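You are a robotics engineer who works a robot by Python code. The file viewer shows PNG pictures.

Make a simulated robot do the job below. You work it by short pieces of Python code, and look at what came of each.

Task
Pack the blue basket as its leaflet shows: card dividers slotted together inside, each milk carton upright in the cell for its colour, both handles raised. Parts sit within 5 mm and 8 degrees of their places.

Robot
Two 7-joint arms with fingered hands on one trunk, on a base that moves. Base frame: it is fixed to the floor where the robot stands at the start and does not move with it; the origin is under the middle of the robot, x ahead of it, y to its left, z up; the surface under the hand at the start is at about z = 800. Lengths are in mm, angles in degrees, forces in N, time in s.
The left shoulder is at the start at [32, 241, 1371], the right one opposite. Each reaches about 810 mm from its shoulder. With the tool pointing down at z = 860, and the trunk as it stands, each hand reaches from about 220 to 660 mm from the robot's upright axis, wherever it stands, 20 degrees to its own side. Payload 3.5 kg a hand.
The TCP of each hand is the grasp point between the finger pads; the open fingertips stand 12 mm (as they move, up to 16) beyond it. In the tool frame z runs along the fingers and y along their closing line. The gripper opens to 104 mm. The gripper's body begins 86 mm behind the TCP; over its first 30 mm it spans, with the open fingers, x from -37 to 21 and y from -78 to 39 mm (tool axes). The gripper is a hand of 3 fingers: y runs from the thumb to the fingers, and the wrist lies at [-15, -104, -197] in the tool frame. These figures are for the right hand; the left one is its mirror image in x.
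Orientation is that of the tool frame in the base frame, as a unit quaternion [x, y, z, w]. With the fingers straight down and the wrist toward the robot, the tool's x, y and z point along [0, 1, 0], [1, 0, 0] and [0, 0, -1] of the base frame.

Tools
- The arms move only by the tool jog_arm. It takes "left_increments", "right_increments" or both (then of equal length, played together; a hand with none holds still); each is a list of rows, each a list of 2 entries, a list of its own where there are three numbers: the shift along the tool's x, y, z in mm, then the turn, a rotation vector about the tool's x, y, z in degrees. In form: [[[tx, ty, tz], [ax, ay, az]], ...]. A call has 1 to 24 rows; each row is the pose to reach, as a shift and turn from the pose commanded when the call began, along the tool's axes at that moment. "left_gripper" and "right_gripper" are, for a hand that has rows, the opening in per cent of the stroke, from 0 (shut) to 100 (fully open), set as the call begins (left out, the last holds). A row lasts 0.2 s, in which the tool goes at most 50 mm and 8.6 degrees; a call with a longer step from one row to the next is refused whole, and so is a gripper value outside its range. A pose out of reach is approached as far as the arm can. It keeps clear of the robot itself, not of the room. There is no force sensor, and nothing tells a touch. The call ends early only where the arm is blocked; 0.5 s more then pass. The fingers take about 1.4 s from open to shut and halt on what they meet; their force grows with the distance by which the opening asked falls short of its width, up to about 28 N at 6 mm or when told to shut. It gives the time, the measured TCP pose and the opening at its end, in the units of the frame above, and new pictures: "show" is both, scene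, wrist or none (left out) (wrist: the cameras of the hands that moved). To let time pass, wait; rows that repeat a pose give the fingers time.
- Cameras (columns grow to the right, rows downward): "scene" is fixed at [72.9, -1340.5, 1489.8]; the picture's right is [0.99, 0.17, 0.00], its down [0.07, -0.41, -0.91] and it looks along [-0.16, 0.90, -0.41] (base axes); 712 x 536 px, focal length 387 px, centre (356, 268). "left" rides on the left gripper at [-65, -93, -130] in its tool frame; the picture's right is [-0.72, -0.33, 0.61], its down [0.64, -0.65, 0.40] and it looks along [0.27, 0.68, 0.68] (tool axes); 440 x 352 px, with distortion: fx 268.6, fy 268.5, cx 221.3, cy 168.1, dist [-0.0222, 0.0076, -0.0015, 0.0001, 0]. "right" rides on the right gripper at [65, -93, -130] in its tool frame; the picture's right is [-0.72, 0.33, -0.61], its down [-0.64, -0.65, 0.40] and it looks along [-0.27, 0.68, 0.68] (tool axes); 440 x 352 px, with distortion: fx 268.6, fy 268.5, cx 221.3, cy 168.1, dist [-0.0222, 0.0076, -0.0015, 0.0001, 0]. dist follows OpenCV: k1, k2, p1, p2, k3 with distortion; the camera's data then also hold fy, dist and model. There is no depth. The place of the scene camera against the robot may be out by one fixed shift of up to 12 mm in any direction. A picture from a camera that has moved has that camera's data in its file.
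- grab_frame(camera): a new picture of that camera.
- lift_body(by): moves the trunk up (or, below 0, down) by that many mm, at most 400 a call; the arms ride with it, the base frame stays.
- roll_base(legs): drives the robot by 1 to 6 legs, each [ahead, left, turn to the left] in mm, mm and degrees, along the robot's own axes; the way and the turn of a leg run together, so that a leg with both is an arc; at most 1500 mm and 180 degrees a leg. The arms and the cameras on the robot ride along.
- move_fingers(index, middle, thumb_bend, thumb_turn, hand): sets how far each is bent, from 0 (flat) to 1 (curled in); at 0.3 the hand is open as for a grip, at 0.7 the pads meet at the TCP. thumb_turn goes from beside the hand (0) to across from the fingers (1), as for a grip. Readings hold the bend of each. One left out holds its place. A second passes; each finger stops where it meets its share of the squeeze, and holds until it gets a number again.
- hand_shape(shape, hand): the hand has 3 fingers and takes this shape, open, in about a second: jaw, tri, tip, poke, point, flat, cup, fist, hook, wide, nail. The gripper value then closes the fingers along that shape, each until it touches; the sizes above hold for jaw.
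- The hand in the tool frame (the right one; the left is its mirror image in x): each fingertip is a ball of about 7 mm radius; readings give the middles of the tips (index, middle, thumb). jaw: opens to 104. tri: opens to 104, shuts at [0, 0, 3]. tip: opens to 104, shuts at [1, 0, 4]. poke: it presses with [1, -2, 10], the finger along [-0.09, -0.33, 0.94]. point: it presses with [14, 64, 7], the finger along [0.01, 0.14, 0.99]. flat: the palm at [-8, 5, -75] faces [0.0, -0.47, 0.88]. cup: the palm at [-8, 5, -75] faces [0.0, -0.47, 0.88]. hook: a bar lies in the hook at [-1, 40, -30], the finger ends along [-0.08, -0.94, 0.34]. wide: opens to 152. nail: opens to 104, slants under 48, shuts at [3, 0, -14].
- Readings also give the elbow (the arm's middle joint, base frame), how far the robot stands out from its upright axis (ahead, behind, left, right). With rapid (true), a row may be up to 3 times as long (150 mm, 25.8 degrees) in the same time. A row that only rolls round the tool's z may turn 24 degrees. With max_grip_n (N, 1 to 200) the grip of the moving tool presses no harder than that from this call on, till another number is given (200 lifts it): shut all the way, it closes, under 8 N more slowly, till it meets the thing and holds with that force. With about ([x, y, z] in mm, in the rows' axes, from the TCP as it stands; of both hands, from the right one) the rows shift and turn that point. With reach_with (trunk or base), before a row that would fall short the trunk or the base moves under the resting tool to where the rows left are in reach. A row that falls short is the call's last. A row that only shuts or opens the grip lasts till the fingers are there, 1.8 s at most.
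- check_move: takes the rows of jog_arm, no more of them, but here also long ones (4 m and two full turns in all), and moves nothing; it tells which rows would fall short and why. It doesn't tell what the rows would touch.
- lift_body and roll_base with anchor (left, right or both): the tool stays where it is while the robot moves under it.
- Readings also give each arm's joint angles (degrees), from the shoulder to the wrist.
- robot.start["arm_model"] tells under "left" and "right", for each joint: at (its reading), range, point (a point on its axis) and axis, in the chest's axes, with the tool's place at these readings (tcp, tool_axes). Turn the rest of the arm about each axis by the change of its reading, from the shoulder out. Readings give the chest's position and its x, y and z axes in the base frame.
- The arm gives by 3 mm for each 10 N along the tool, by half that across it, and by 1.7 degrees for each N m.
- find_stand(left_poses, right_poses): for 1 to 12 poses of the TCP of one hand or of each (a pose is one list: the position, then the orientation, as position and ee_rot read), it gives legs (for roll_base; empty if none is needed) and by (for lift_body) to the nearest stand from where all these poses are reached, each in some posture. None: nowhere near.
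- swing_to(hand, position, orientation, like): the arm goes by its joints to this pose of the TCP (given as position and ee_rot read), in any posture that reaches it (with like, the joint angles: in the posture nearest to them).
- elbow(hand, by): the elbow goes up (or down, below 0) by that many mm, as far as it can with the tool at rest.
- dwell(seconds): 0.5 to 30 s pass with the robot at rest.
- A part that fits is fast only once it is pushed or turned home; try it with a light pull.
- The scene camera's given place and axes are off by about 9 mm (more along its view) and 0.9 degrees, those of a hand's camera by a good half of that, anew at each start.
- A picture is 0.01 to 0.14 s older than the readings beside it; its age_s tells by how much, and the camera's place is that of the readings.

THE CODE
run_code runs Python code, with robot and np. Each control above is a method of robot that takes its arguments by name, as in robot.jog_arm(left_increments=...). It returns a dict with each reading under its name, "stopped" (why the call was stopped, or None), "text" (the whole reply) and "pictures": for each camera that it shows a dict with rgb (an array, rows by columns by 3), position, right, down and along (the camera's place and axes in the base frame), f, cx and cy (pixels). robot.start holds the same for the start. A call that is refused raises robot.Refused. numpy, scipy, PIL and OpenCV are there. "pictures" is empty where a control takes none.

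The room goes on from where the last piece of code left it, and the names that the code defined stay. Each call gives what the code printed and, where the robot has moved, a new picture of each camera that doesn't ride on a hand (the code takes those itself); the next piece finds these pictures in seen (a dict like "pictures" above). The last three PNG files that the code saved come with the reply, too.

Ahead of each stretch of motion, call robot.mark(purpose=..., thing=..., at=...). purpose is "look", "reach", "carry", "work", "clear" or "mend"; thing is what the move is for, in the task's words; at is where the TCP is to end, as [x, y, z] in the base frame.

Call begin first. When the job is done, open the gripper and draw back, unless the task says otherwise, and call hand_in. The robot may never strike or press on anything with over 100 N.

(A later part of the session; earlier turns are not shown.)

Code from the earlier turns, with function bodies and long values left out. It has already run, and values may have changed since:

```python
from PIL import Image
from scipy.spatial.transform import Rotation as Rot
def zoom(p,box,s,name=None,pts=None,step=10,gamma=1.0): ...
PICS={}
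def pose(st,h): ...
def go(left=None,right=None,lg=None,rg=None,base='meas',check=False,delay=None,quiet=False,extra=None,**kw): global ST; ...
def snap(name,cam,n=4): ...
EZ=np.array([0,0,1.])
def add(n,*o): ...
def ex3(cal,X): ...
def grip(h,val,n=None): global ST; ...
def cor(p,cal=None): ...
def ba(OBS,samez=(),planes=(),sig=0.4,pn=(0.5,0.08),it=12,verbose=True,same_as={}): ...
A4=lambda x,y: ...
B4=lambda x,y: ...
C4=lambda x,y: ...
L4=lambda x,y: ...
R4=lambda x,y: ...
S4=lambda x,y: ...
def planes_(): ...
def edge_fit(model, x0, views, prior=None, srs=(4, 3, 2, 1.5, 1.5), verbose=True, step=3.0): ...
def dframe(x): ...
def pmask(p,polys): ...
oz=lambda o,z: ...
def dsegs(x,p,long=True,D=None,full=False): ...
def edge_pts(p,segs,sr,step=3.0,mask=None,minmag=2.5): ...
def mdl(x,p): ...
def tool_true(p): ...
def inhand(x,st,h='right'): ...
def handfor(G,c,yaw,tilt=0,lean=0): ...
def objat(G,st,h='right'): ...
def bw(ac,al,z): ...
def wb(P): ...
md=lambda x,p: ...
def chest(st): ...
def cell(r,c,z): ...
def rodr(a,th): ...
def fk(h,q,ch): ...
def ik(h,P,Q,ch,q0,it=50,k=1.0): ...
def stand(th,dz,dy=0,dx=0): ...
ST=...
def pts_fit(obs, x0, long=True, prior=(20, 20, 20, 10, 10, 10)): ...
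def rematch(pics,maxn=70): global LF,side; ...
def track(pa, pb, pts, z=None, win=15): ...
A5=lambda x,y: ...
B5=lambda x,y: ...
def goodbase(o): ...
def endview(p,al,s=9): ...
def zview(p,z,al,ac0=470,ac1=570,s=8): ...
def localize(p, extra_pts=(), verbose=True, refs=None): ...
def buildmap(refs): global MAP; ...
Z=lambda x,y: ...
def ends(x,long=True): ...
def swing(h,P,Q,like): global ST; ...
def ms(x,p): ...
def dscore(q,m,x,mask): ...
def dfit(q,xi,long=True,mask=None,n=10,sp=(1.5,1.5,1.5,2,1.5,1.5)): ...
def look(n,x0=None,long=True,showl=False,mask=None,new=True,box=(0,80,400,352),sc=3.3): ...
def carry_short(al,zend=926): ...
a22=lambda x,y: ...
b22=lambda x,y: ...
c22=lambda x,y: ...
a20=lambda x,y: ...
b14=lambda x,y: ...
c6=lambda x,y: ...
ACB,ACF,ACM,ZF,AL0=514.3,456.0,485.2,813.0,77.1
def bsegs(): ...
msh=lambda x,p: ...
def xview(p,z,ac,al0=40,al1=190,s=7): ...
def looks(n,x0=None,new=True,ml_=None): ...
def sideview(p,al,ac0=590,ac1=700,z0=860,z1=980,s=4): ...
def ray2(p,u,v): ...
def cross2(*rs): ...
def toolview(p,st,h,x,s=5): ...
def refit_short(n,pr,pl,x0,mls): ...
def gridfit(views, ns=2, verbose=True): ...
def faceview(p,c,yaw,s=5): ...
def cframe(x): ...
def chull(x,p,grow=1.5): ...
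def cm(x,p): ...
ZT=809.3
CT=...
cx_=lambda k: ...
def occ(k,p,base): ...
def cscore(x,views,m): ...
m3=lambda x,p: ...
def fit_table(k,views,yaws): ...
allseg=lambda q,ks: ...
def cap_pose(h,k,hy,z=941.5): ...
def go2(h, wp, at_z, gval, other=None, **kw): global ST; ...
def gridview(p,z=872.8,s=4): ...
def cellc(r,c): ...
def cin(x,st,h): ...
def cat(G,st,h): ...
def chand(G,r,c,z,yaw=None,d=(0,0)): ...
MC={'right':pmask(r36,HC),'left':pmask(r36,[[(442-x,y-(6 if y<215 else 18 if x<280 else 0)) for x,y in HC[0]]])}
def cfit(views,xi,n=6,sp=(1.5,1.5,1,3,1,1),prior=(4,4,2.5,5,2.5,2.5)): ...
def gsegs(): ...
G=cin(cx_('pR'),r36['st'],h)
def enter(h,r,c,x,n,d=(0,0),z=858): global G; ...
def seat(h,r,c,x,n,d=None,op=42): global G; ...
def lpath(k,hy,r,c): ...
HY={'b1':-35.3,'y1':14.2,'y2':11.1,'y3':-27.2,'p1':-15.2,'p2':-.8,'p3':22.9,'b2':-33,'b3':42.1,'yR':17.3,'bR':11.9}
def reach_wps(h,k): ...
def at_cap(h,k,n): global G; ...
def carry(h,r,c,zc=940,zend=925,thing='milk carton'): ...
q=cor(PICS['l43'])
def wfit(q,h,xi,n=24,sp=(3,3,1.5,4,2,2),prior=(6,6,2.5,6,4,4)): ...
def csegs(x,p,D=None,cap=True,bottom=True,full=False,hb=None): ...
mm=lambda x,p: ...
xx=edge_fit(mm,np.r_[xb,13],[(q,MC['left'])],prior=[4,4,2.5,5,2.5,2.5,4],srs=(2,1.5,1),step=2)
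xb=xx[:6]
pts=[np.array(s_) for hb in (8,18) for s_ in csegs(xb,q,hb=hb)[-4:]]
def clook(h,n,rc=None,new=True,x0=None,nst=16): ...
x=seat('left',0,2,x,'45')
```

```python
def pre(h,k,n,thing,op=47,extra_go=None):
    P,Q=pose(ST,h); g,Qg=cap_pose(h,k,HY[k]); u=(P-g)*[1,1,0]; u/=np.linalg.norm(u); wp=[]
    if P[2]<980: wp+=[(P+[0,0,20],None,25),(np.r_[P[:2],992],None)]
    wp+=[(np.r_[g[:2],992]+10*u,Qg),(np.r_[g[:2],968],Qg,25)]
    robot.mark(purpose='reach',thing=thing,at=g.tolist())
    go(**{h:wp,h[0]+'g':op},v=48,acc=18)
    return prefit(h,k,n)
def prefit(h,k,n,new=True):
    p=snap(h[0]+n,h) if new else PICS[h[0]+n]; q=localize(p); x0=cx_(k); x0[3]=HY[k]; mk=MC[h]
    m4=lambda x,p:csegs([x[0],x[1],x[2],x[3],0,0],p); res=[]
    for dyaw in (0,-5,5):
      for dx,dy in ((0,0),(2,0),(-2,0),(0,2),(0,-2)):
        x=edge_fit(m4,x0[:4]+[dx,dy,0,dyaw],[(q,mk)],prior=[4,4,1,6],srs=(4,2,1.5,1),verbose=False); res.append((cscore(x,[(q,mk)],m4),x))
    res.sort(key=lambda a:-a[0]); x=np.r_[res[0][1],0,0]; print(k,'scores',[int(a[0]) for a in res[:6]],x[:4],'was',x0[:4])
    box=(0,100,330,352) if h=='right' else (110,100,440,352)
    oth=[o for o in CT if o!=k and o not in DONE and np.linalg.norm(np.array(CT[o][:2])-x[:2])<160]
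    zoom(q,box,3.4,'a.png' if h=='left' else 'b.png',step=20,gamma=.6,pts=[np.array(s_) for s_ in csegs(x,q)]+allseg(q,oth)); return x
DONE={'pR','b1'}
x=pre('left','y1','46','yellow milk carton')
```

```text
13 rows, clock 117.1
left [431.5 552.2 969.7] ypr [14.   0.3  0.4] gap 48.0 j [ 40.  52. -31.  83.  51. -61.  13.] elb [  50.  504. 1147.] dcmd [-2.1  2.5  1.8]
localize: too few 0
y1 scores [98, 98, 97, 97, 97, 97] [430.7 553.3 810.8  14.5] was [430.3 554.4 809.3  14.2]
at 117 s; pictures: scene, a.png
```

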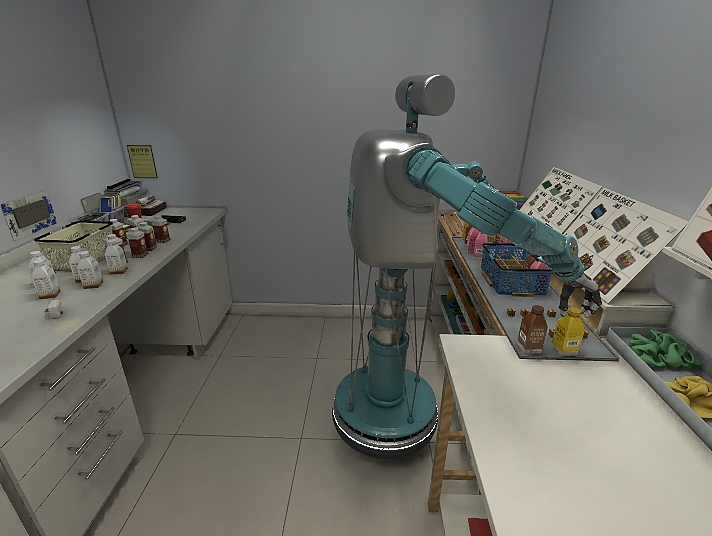

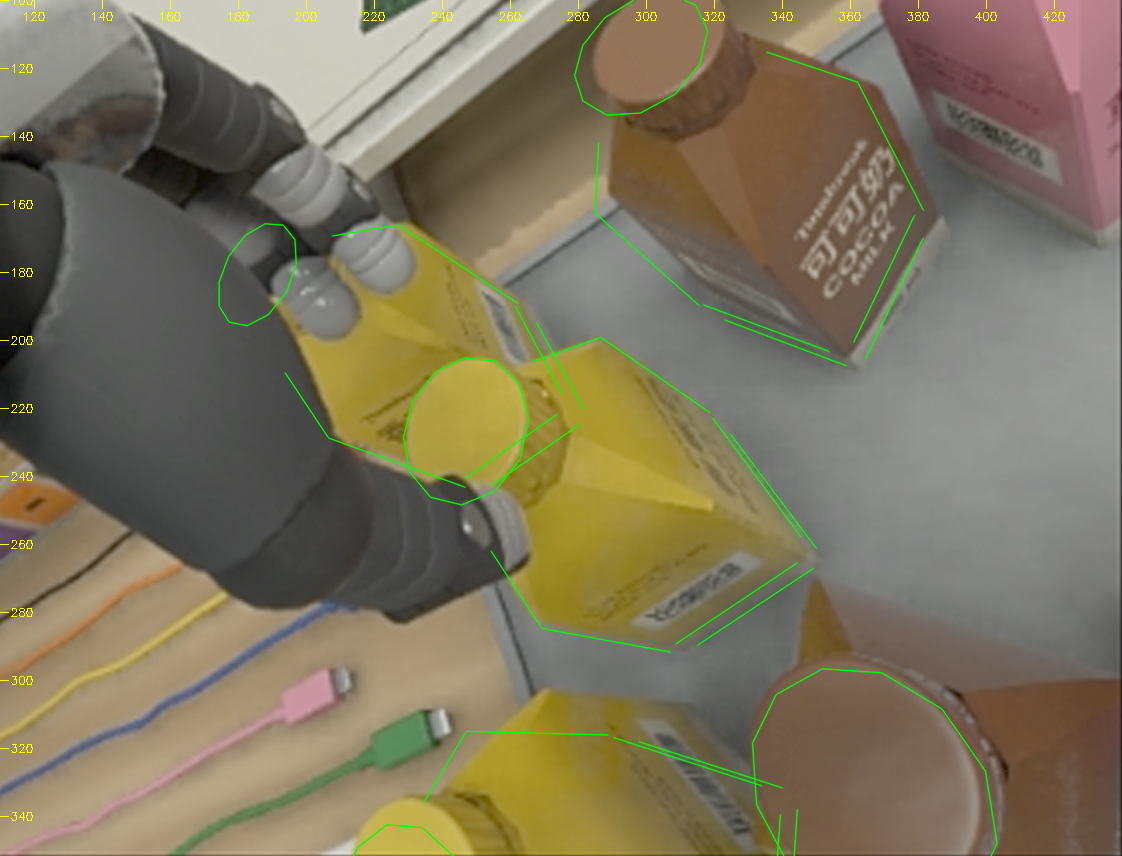

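```python
GL={'left':cin([*bw(546.5,49.5,858.5),9.1,-.05,-.17],PICS['l44']['st'],'left') if 'st' in PICS['l44'] else G}
print(GL['left'][0],GL['left'][1].as_euler('xyz',degrees=True))
def take(h,k,x,r,c,n,thing,zc=962,zend=925,hy=None):
    global G
    CT[k]=[x[0],x[1],x[3]]; hy=x[3] if hy is None else hy
    g,Qg=cap_pose(h,k,hy,z=941.5+np.clip(x[2]-ZT,-1.5,1.5)*0.7)
    go(**{h:[(g+14*EZ,Qg,16),(g,Qg,14)]},v=20,acc=12)
    G0=cin(x,ST,h); print('cap in hand before',G0[0]+G0[1].apply([0,0,130]))
    grip(h,0,20); DONE.add(k)
    if not 17<ST[h+'_finger_gap']<33: print('ODD GAP'); return x
    G=G0
    if h in GL:   # expect the same lean in the fingers as last time
        zl=GL[h][1].apply([0,0,1.]); z0=G0[1].apply([0,0,1.]); Rl=Rot.from_rotvec(np.cross(z0,zl))
        cap=GL[h][0]+130*zl; cap[2]=(G0[0]+130*z0)[2]; G=(cap-130*zl,Rl*G0[1])
    go(**{h:carry(h,r,c,zc,zend,thing)},v=42,acc=16)
    return clook(h,n,(r,c))
x=take('left','y1',x,0,1,'47','yellow milk carton')
```

```text
[ -0.6  -4.8 131.6] [178.3  -1.8  86.6]
3 rows, clock 118.2
left [430.6 551.7 943.1] ypr [14.5  0.1 -0.1] gap 48.0 j [ 38.  51. -31.  81.  50. -58.  13.] elb [  50.  497. 1134.] dcmd [-2.6  3.5  2.3]
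cap in hand before [1.6 0.5 2.3]
grip left gap 24.4 [[-5.7, 16.6, 4.2], [10.6, 20.3, 4.5], [-0.3, -18.4, 2.9]] [430.8, 551.7, 942.8] 119.8 None
17 rows, clock 123.7
left [ 528.2  170.6 1056.3] ypr [ 7.7 -1.7  2. ] gap 21.0 j [ 63.  10. -55.  92.  24. -92.  48.] elb [ 224.  345. 1146.] dcmd [-0.6  2.7 -0.6]
loc l47 65 [-1.46, 1.57, -2.34, 0.02, 0.01, 0.04] med 0.06
scores [127, 127, 126, 126, 126, 125] expected [545.3 106.  924.1] [ 7.5  0.  -0.3]
carton bottom [547.3 108.5 924.1] yaw 8.9 tilt [0.49, -0.32] cap in hand [4.8 0.9 2.3] cell [545.3 106.8] gap 21.0
at 124 s; pictures: scene, a.png
```

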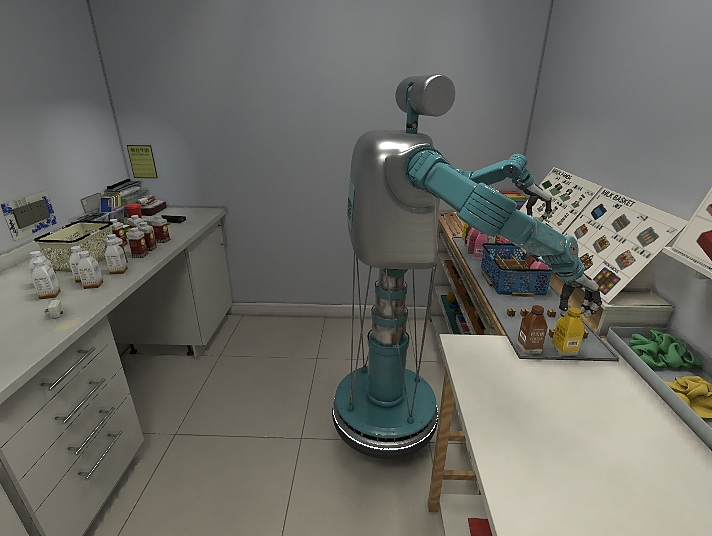

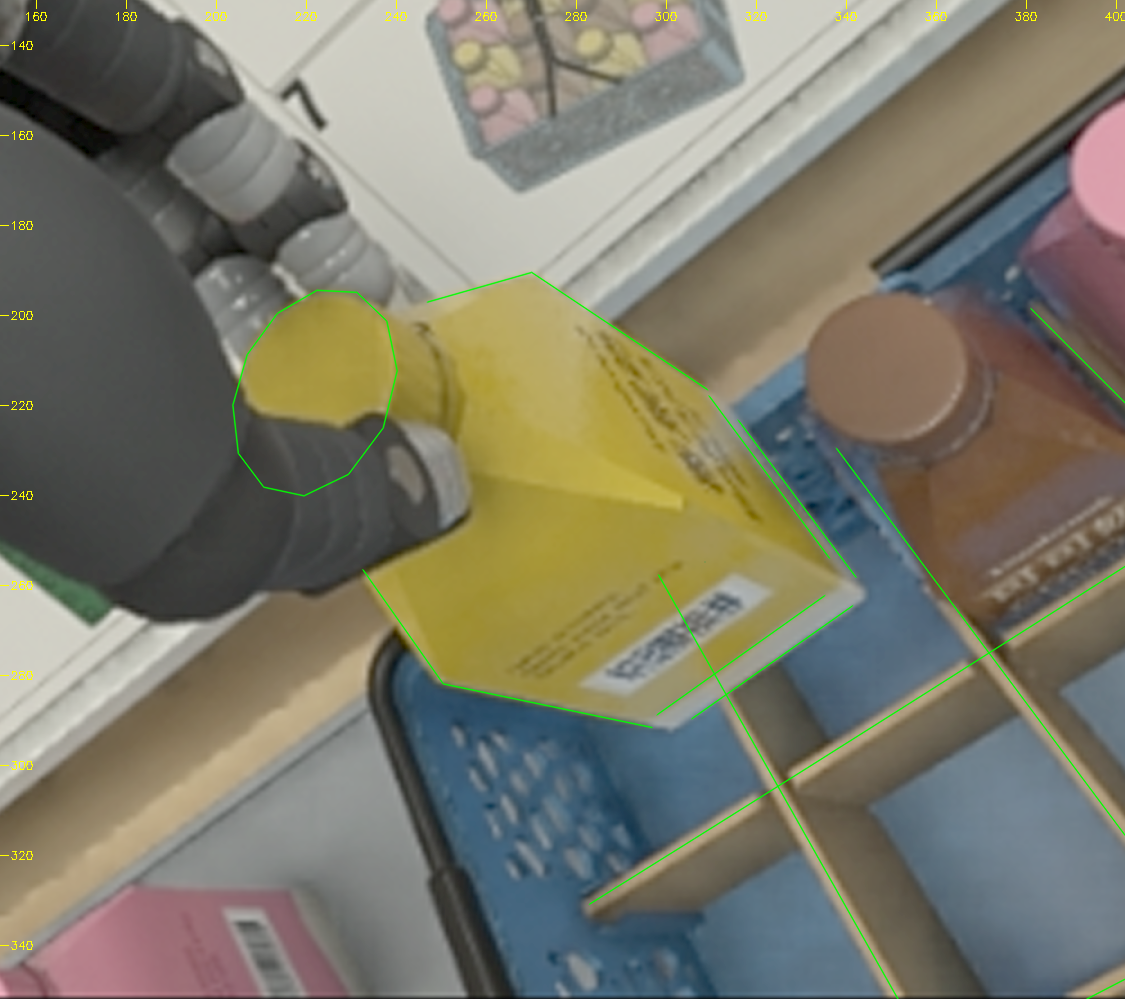

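```python
GL['left']=cin(x,ST,'left')
x=enter('left',0,1,x,'48')
```

```text
8 rows, clock 125.7
left [527.9 169.8 989.8] ypr [ 5.9 -1.2  1.5] gap 21.0 j [ 57.  12. -58.  88.  21. -82.  48.] elb [ 210.  342. 1119.] dcmd [ 0.5  3.  -1. ]
loc l48 35 [-0.95, 0.91, -1.28, 0.02, 0.02, 0.01] med 0.06
scores [116, 114, 114, 113, 112, 111] expected [545.6 106.9 857.6] [7.1 0.1 0.2]
carton bottom [545.8 106.8 856.6] yaw 7.0 tilt [0.03, -0.29] cap in hand [ 4.9 -0.2  3.3] cell [545.3 106.8] gap 21.0
at 126 s; pictures: scene, a.png
```

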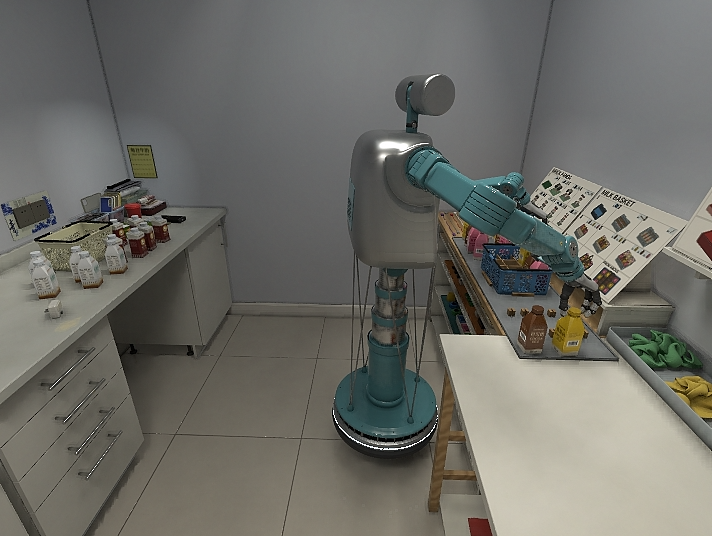

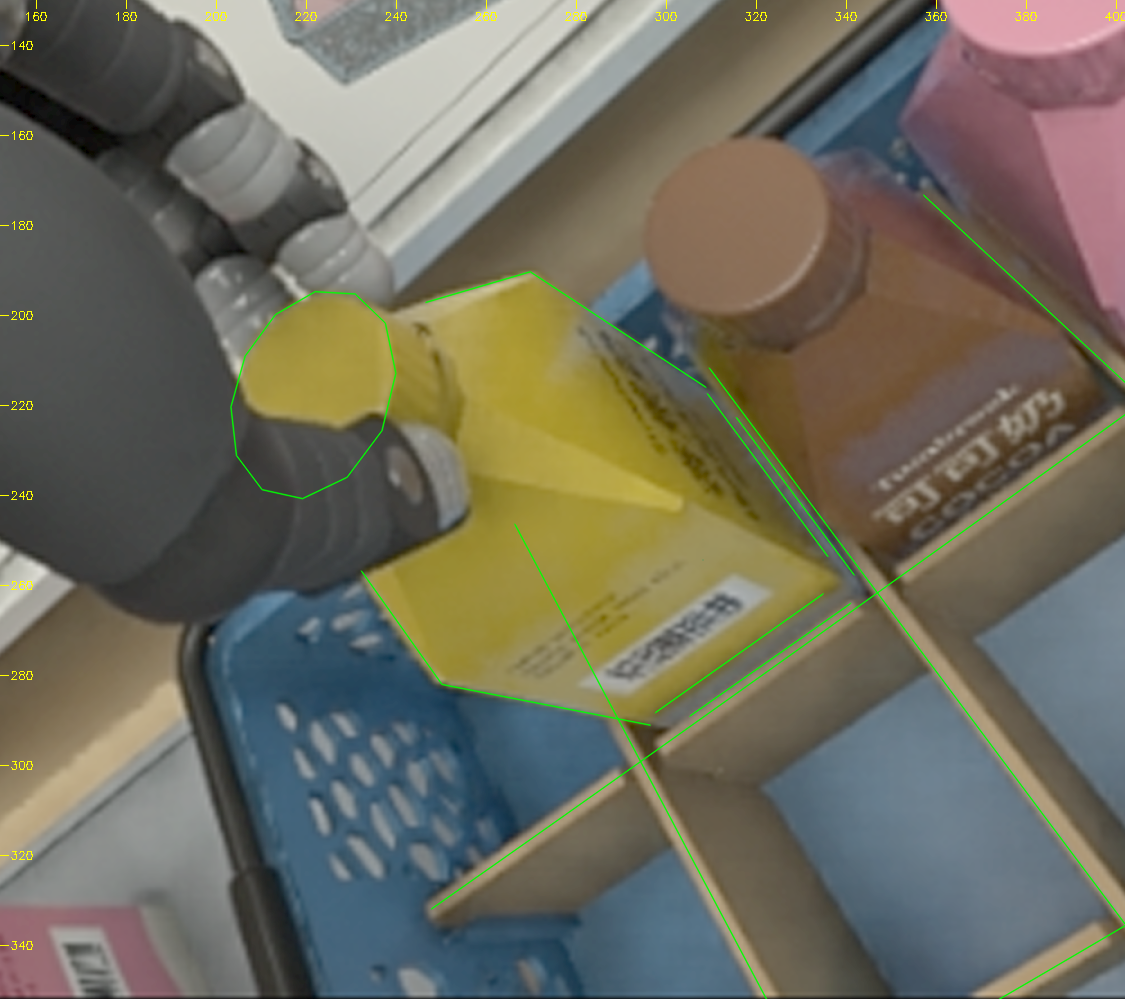

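```python
x=seat('left',0,1,x,'49'); Image.open('a.png').save('c.png')
if abs(x[2]-ZF)<4 and max(abs(x[4:]))<3:
    x=pre('left','p3','50','pink milk carton')
```

```text
4 rows, clock 126.8
left [528.9 168.9 946.8] ypr [ 5.9 -1.2  1.5] gap 21.0 j [ 53.  11. -60.  84.  18. -76.  48.] elb [ 203.  339. 1103.] dcmd [1.  2.2 0.3]
grip left gap 42.0 [[-5.9, 28.6, 3.7], [11.4, 28.8, 3.2], [0.3, -28.9, 2.4]] [528.8, 168.9, 946.8] 128.2 None
loc l49 32 [0.43, 1.83, -0.66, 0.02, -0.02, 0.0] med 0.09
scores [66, 62, 62, 61, 59, 52] expected [546.6 105.7 813.6] [ 7.   0.  -0.3]
carton bottom [548.9 111.7 811.8] yaw 9.6 tilt [2.06, 0.39] cap in hand [6.1 3.  5.4] cell [545.3 106.8] gap 42.0
9 rows, clock 130.6
left [497.7 404.8 968.6] ypr [23.2  0.2 -0.1] gap 47.4 j [ 50.  36. -46.  89.  30. -75.  44.] elb [ 129.  451. 1130.] dcmd [-1.   2.3  2.2]
loc l50 4 [0.42, 1.15, -0.02, 0.02, -0.01, -0.02] med 0.19
p3 scores [103, 102, 102, 101, 101, 88] [499.3 405.6 809.9  23.3] was [497.9 407.  809.3  22.9]
at 131 s; pictures: scene, c.png, a.png
```

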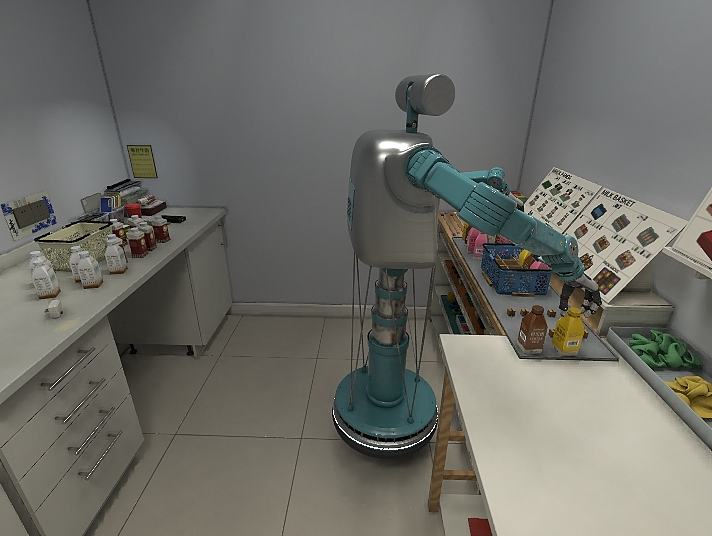

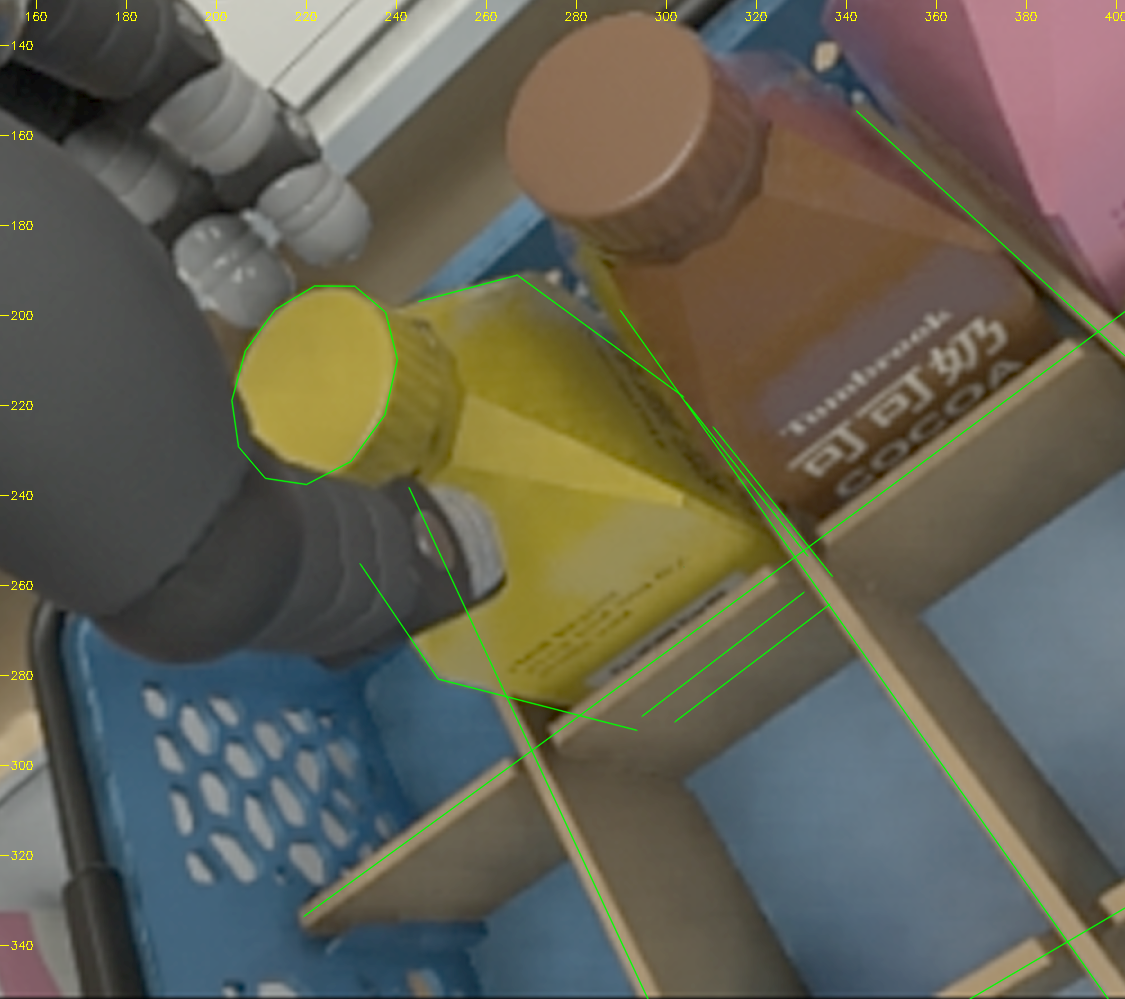

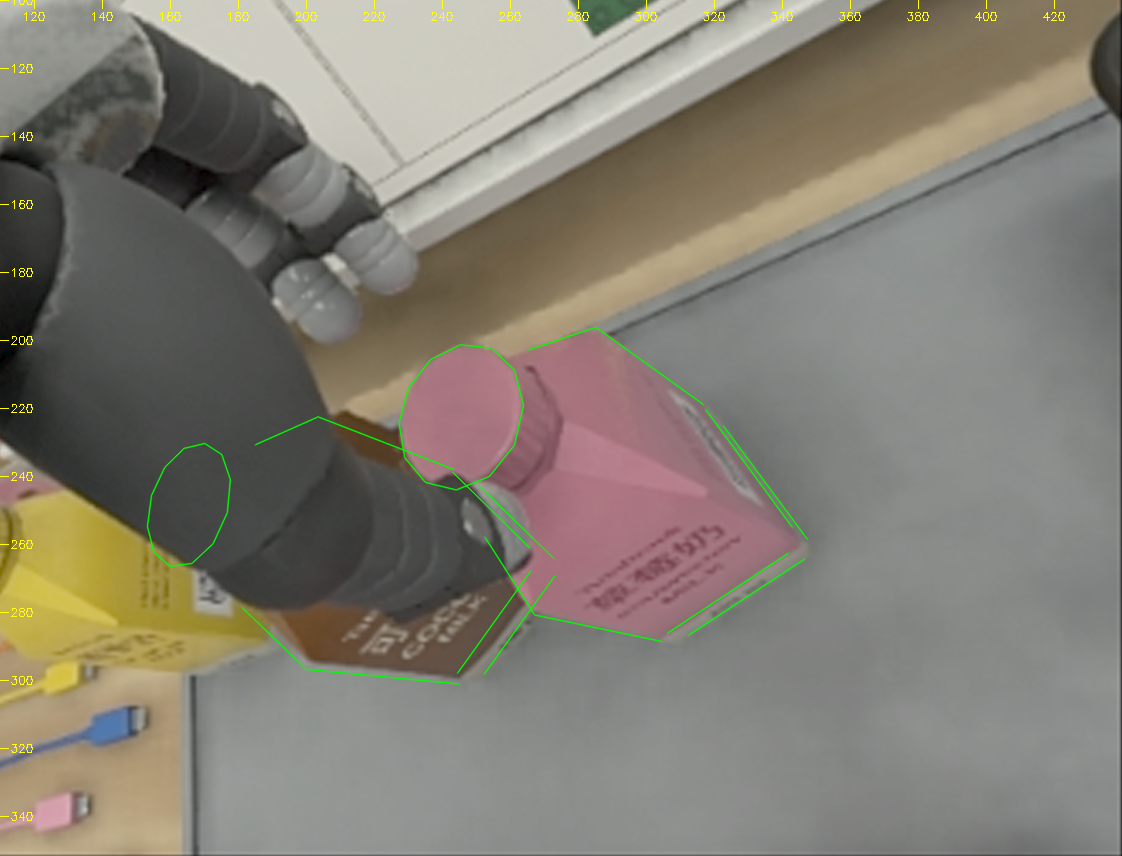

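```python
x=take('left','p3',x,0,0,'51','pink milk carton',zc=944,zend=928)
```

```text
3 rows, clock 131.5
left [498.2 402.4 941.4] ypr [23.2  0.3  0. ] gap 47.4 j [ 48.  35. -46.  86.  28. -71.  44.] elb [ 129.  442. 1114.] dcmd [-2.8  1.6  1.7]
cap in hand before [2.5 2.3 1.5]
grip left gap 21.7 [[-5.9, 15.6, 3.4], [10.5, 19.3, 4.3], [0.3, -18.7, 2.6]] [498.4, 402.2, 941.4] 133.1 None
10 rows, clock 135.6
left [ 518.2  229.5 1059.6] ypr [ 7.2 -1.4  1.5] gap 20.9 j [ 62.  20. -54.  96.  30. -89.  45.] elb [ 208.  391. 1155.] dcmd [-2.7  2.2  1.3]
loc l51 60 [-1.15, 1.28, -0.99, 0.02, -0.0, 0.03] med 0.06
scores [126, 125, 125, 124, 123, 82] expected [543.8 167.3 928.3] [7.3 0.1 0.1]
carton bottom [548.4 167.8 927.2] yaw 9.1 tilt [0.25, -1.32] cap in hand [5.3 2.2 2.7] cell [545.1 165.8] gap 20.9
at 136 s; pictures: scene, a.png
```

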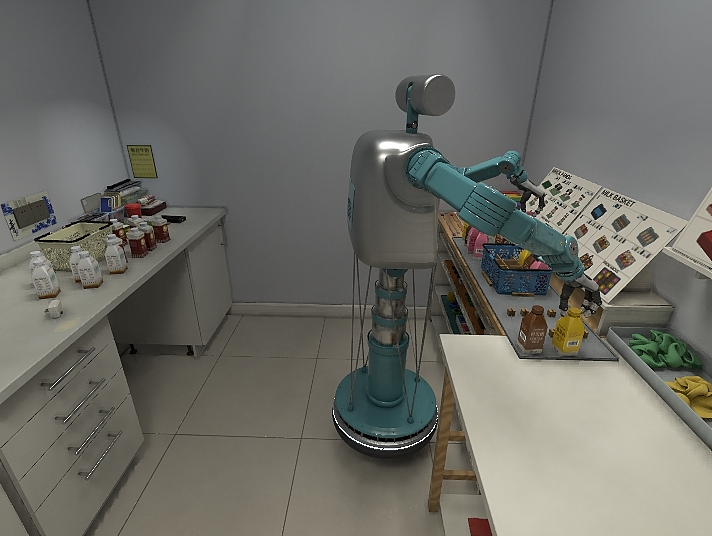

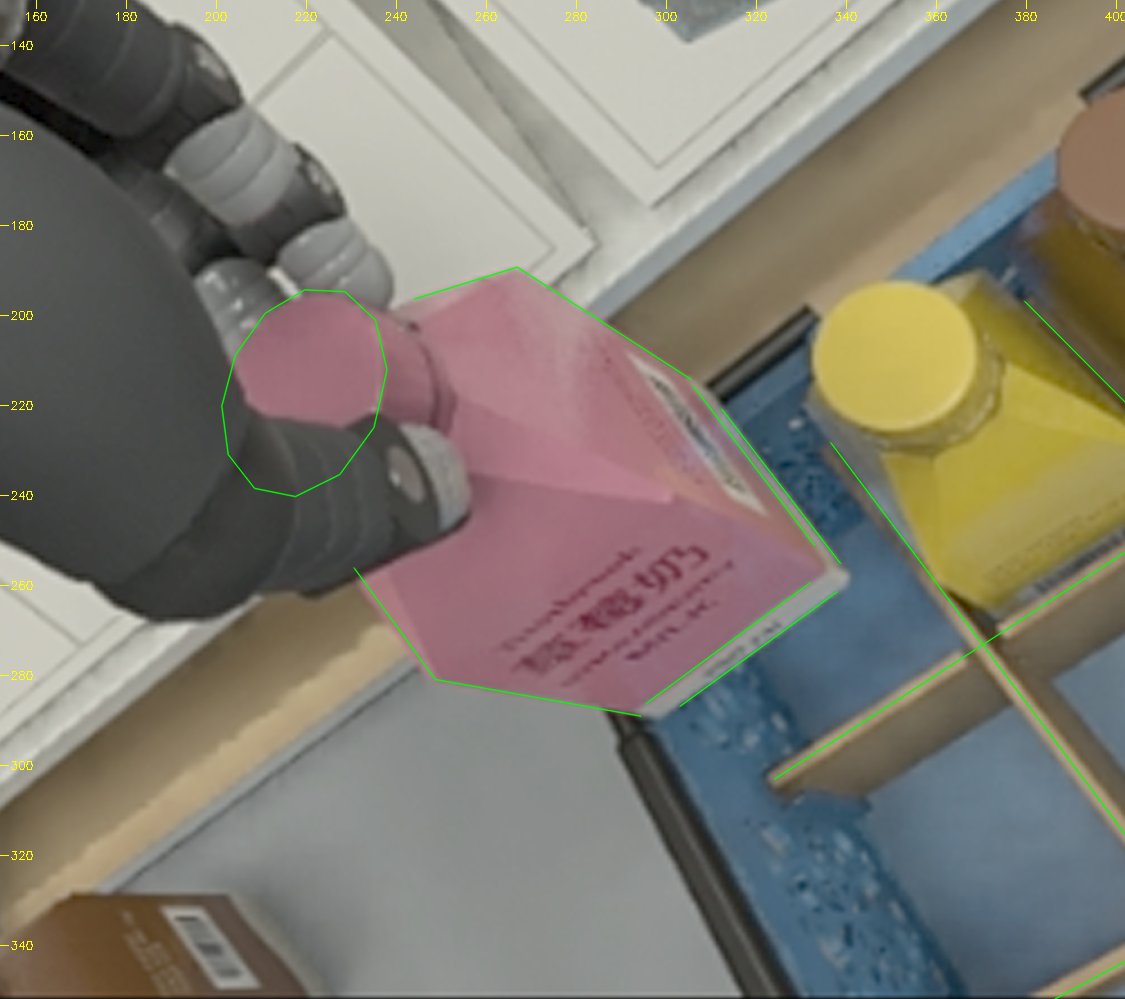

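```python
GL['left']=cin(x,ST,'left')
x=enter('left',0,0,x,'52')
```

```text
9 rows, clock 137.9
left [520.3 228.5 989.4] ypr [ 5.4 -0.3  1.5] gap 7.4 j [ 56.  20. -56.  92.  27. -80.  43.] elb [ 193.  383. 1125.] dcmd [-0.7  3.4  0.2]
loc l52 46 [-0.3, 0.56, -2.99, 0.0, 0.03, 0.13] med 0.11
scores [59, 59, 56, 47, 43, 39] expected [547.8 166.7 856.9] [ 7.3  0.2 -0.2]
carton bottom [552.  166.7 854.5] yaw 2.6 tilt [0.28, -1.32] cap in hand [5.5 3.8 5.1] cell [545.1 165.8] gap 7.4
at 138 s; pictures: scene, a.png
```

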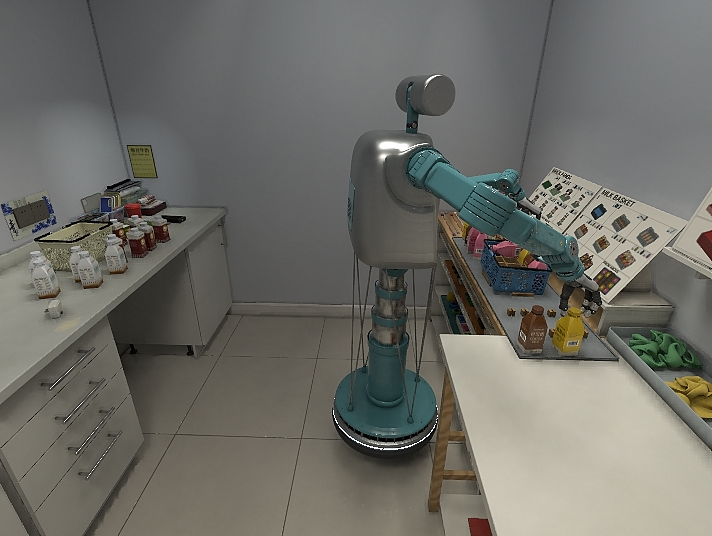

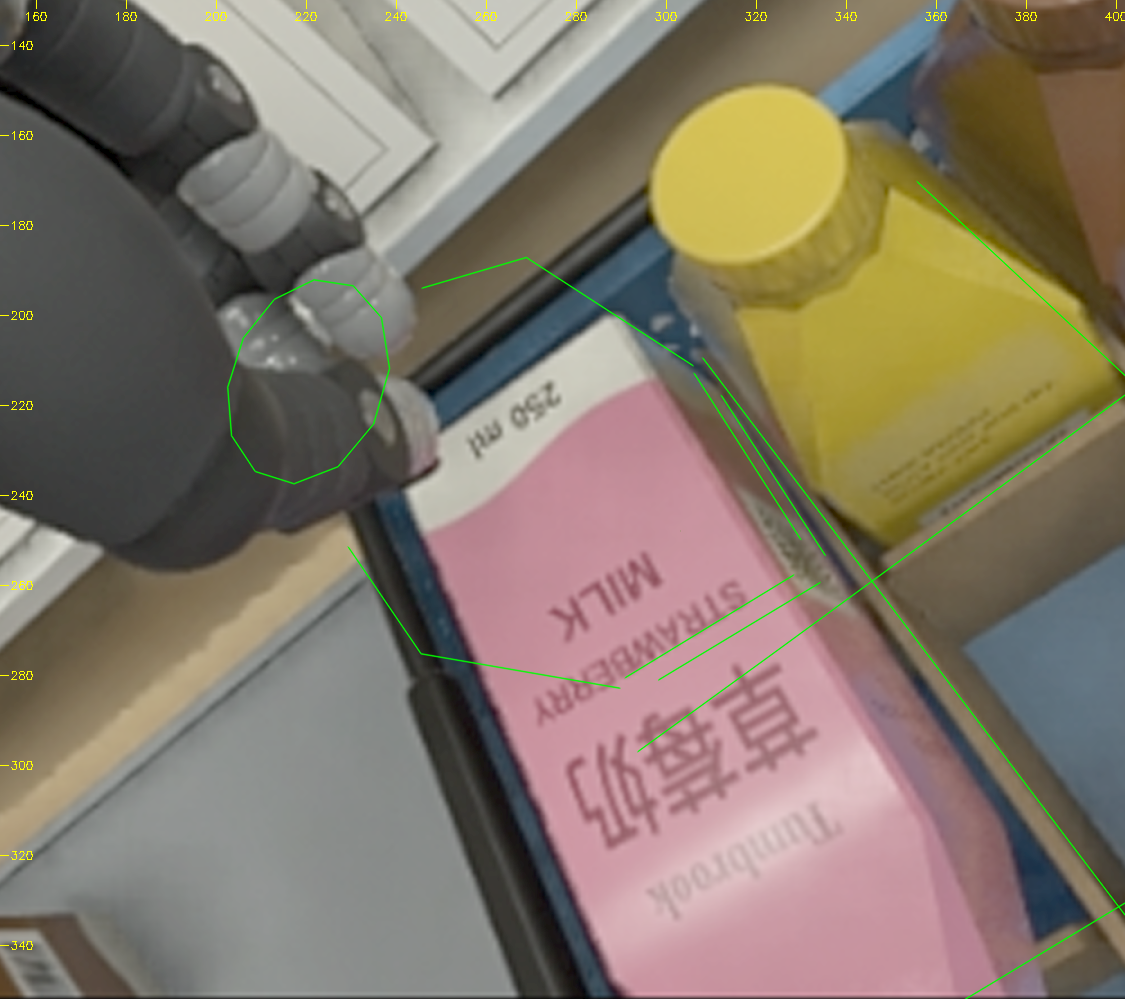

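```python
print(ST['text'])
q=cor(PICS['l52'])
zoom(q,(0,0,440,352),2.6,'a.png',step=40,gamma=.6,pts=gsegs())
s=snap('s52','scene'); sq=cor(s)
zoom(sq,(455,215,575,305),9,'b.png',step=20,gamma=.7)
zoom(cor(PICS['s41']),(455,215,575,305),9,'c.png',step=20,gamma=.7)
```

```text
clock: 137.9
left_position: [520.3, 228.5, 989.4]
left_ee_rot: [0.673, 0.739, 0.011, -0.007]
left_finger_gap: 7.4
left_shape: jaw
left_bend: [0.69, 0.67, 0.67, 1.0]
left_fingertips: [[-5.6, 8.7, 4.4], [10.2, 10.4, 4.4], [-0.5, -10.8, 1.5]]
left_joint angles: [56.3, 20.0, -56.0, 91.5, 26.9, -80.1, 43.2]
left_elbow: [192.6, 383.2, 1125.2]
right_position: [532.1, -320.9, 939.2]
right_ee_rot: [0.59, 0.807, 0.0, 0.0]
right_finger_gap: 42.8
right_shape: jaw
right_bend: [0.53, 0.53, 0.54, 1.0]
right_fingertips: [[6.8, 29.0, 3.4], [-11.3, 29.0, 4.5], [0.0, -29.9, 3.4]]
right_joint angles: [58.5, 86.3, -83.0, 106.7, 54.5, -30.6, 38.0]
right_elbow: [220.7, -498.9, 1266.7]
left joints allow a turn about the tool's z of: [100.0, -100.0]
trunk travel left (down, up): [-386.0, 369.0]
robot x, y, heading: [0.4, -0.2, 15.2]
stands out: [615.0, 240.0, 395.0, 599.0]
chest position: [24.7, 7.6, 1291.2]
chest axes: [[0.9625, 0.2623, -0.0699], [-0.2629, 0.9648, -0.0001], [0.0675, 0.0185, 0.9976]]
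at 138 s; pictures: a.png, b.png, c.png
```

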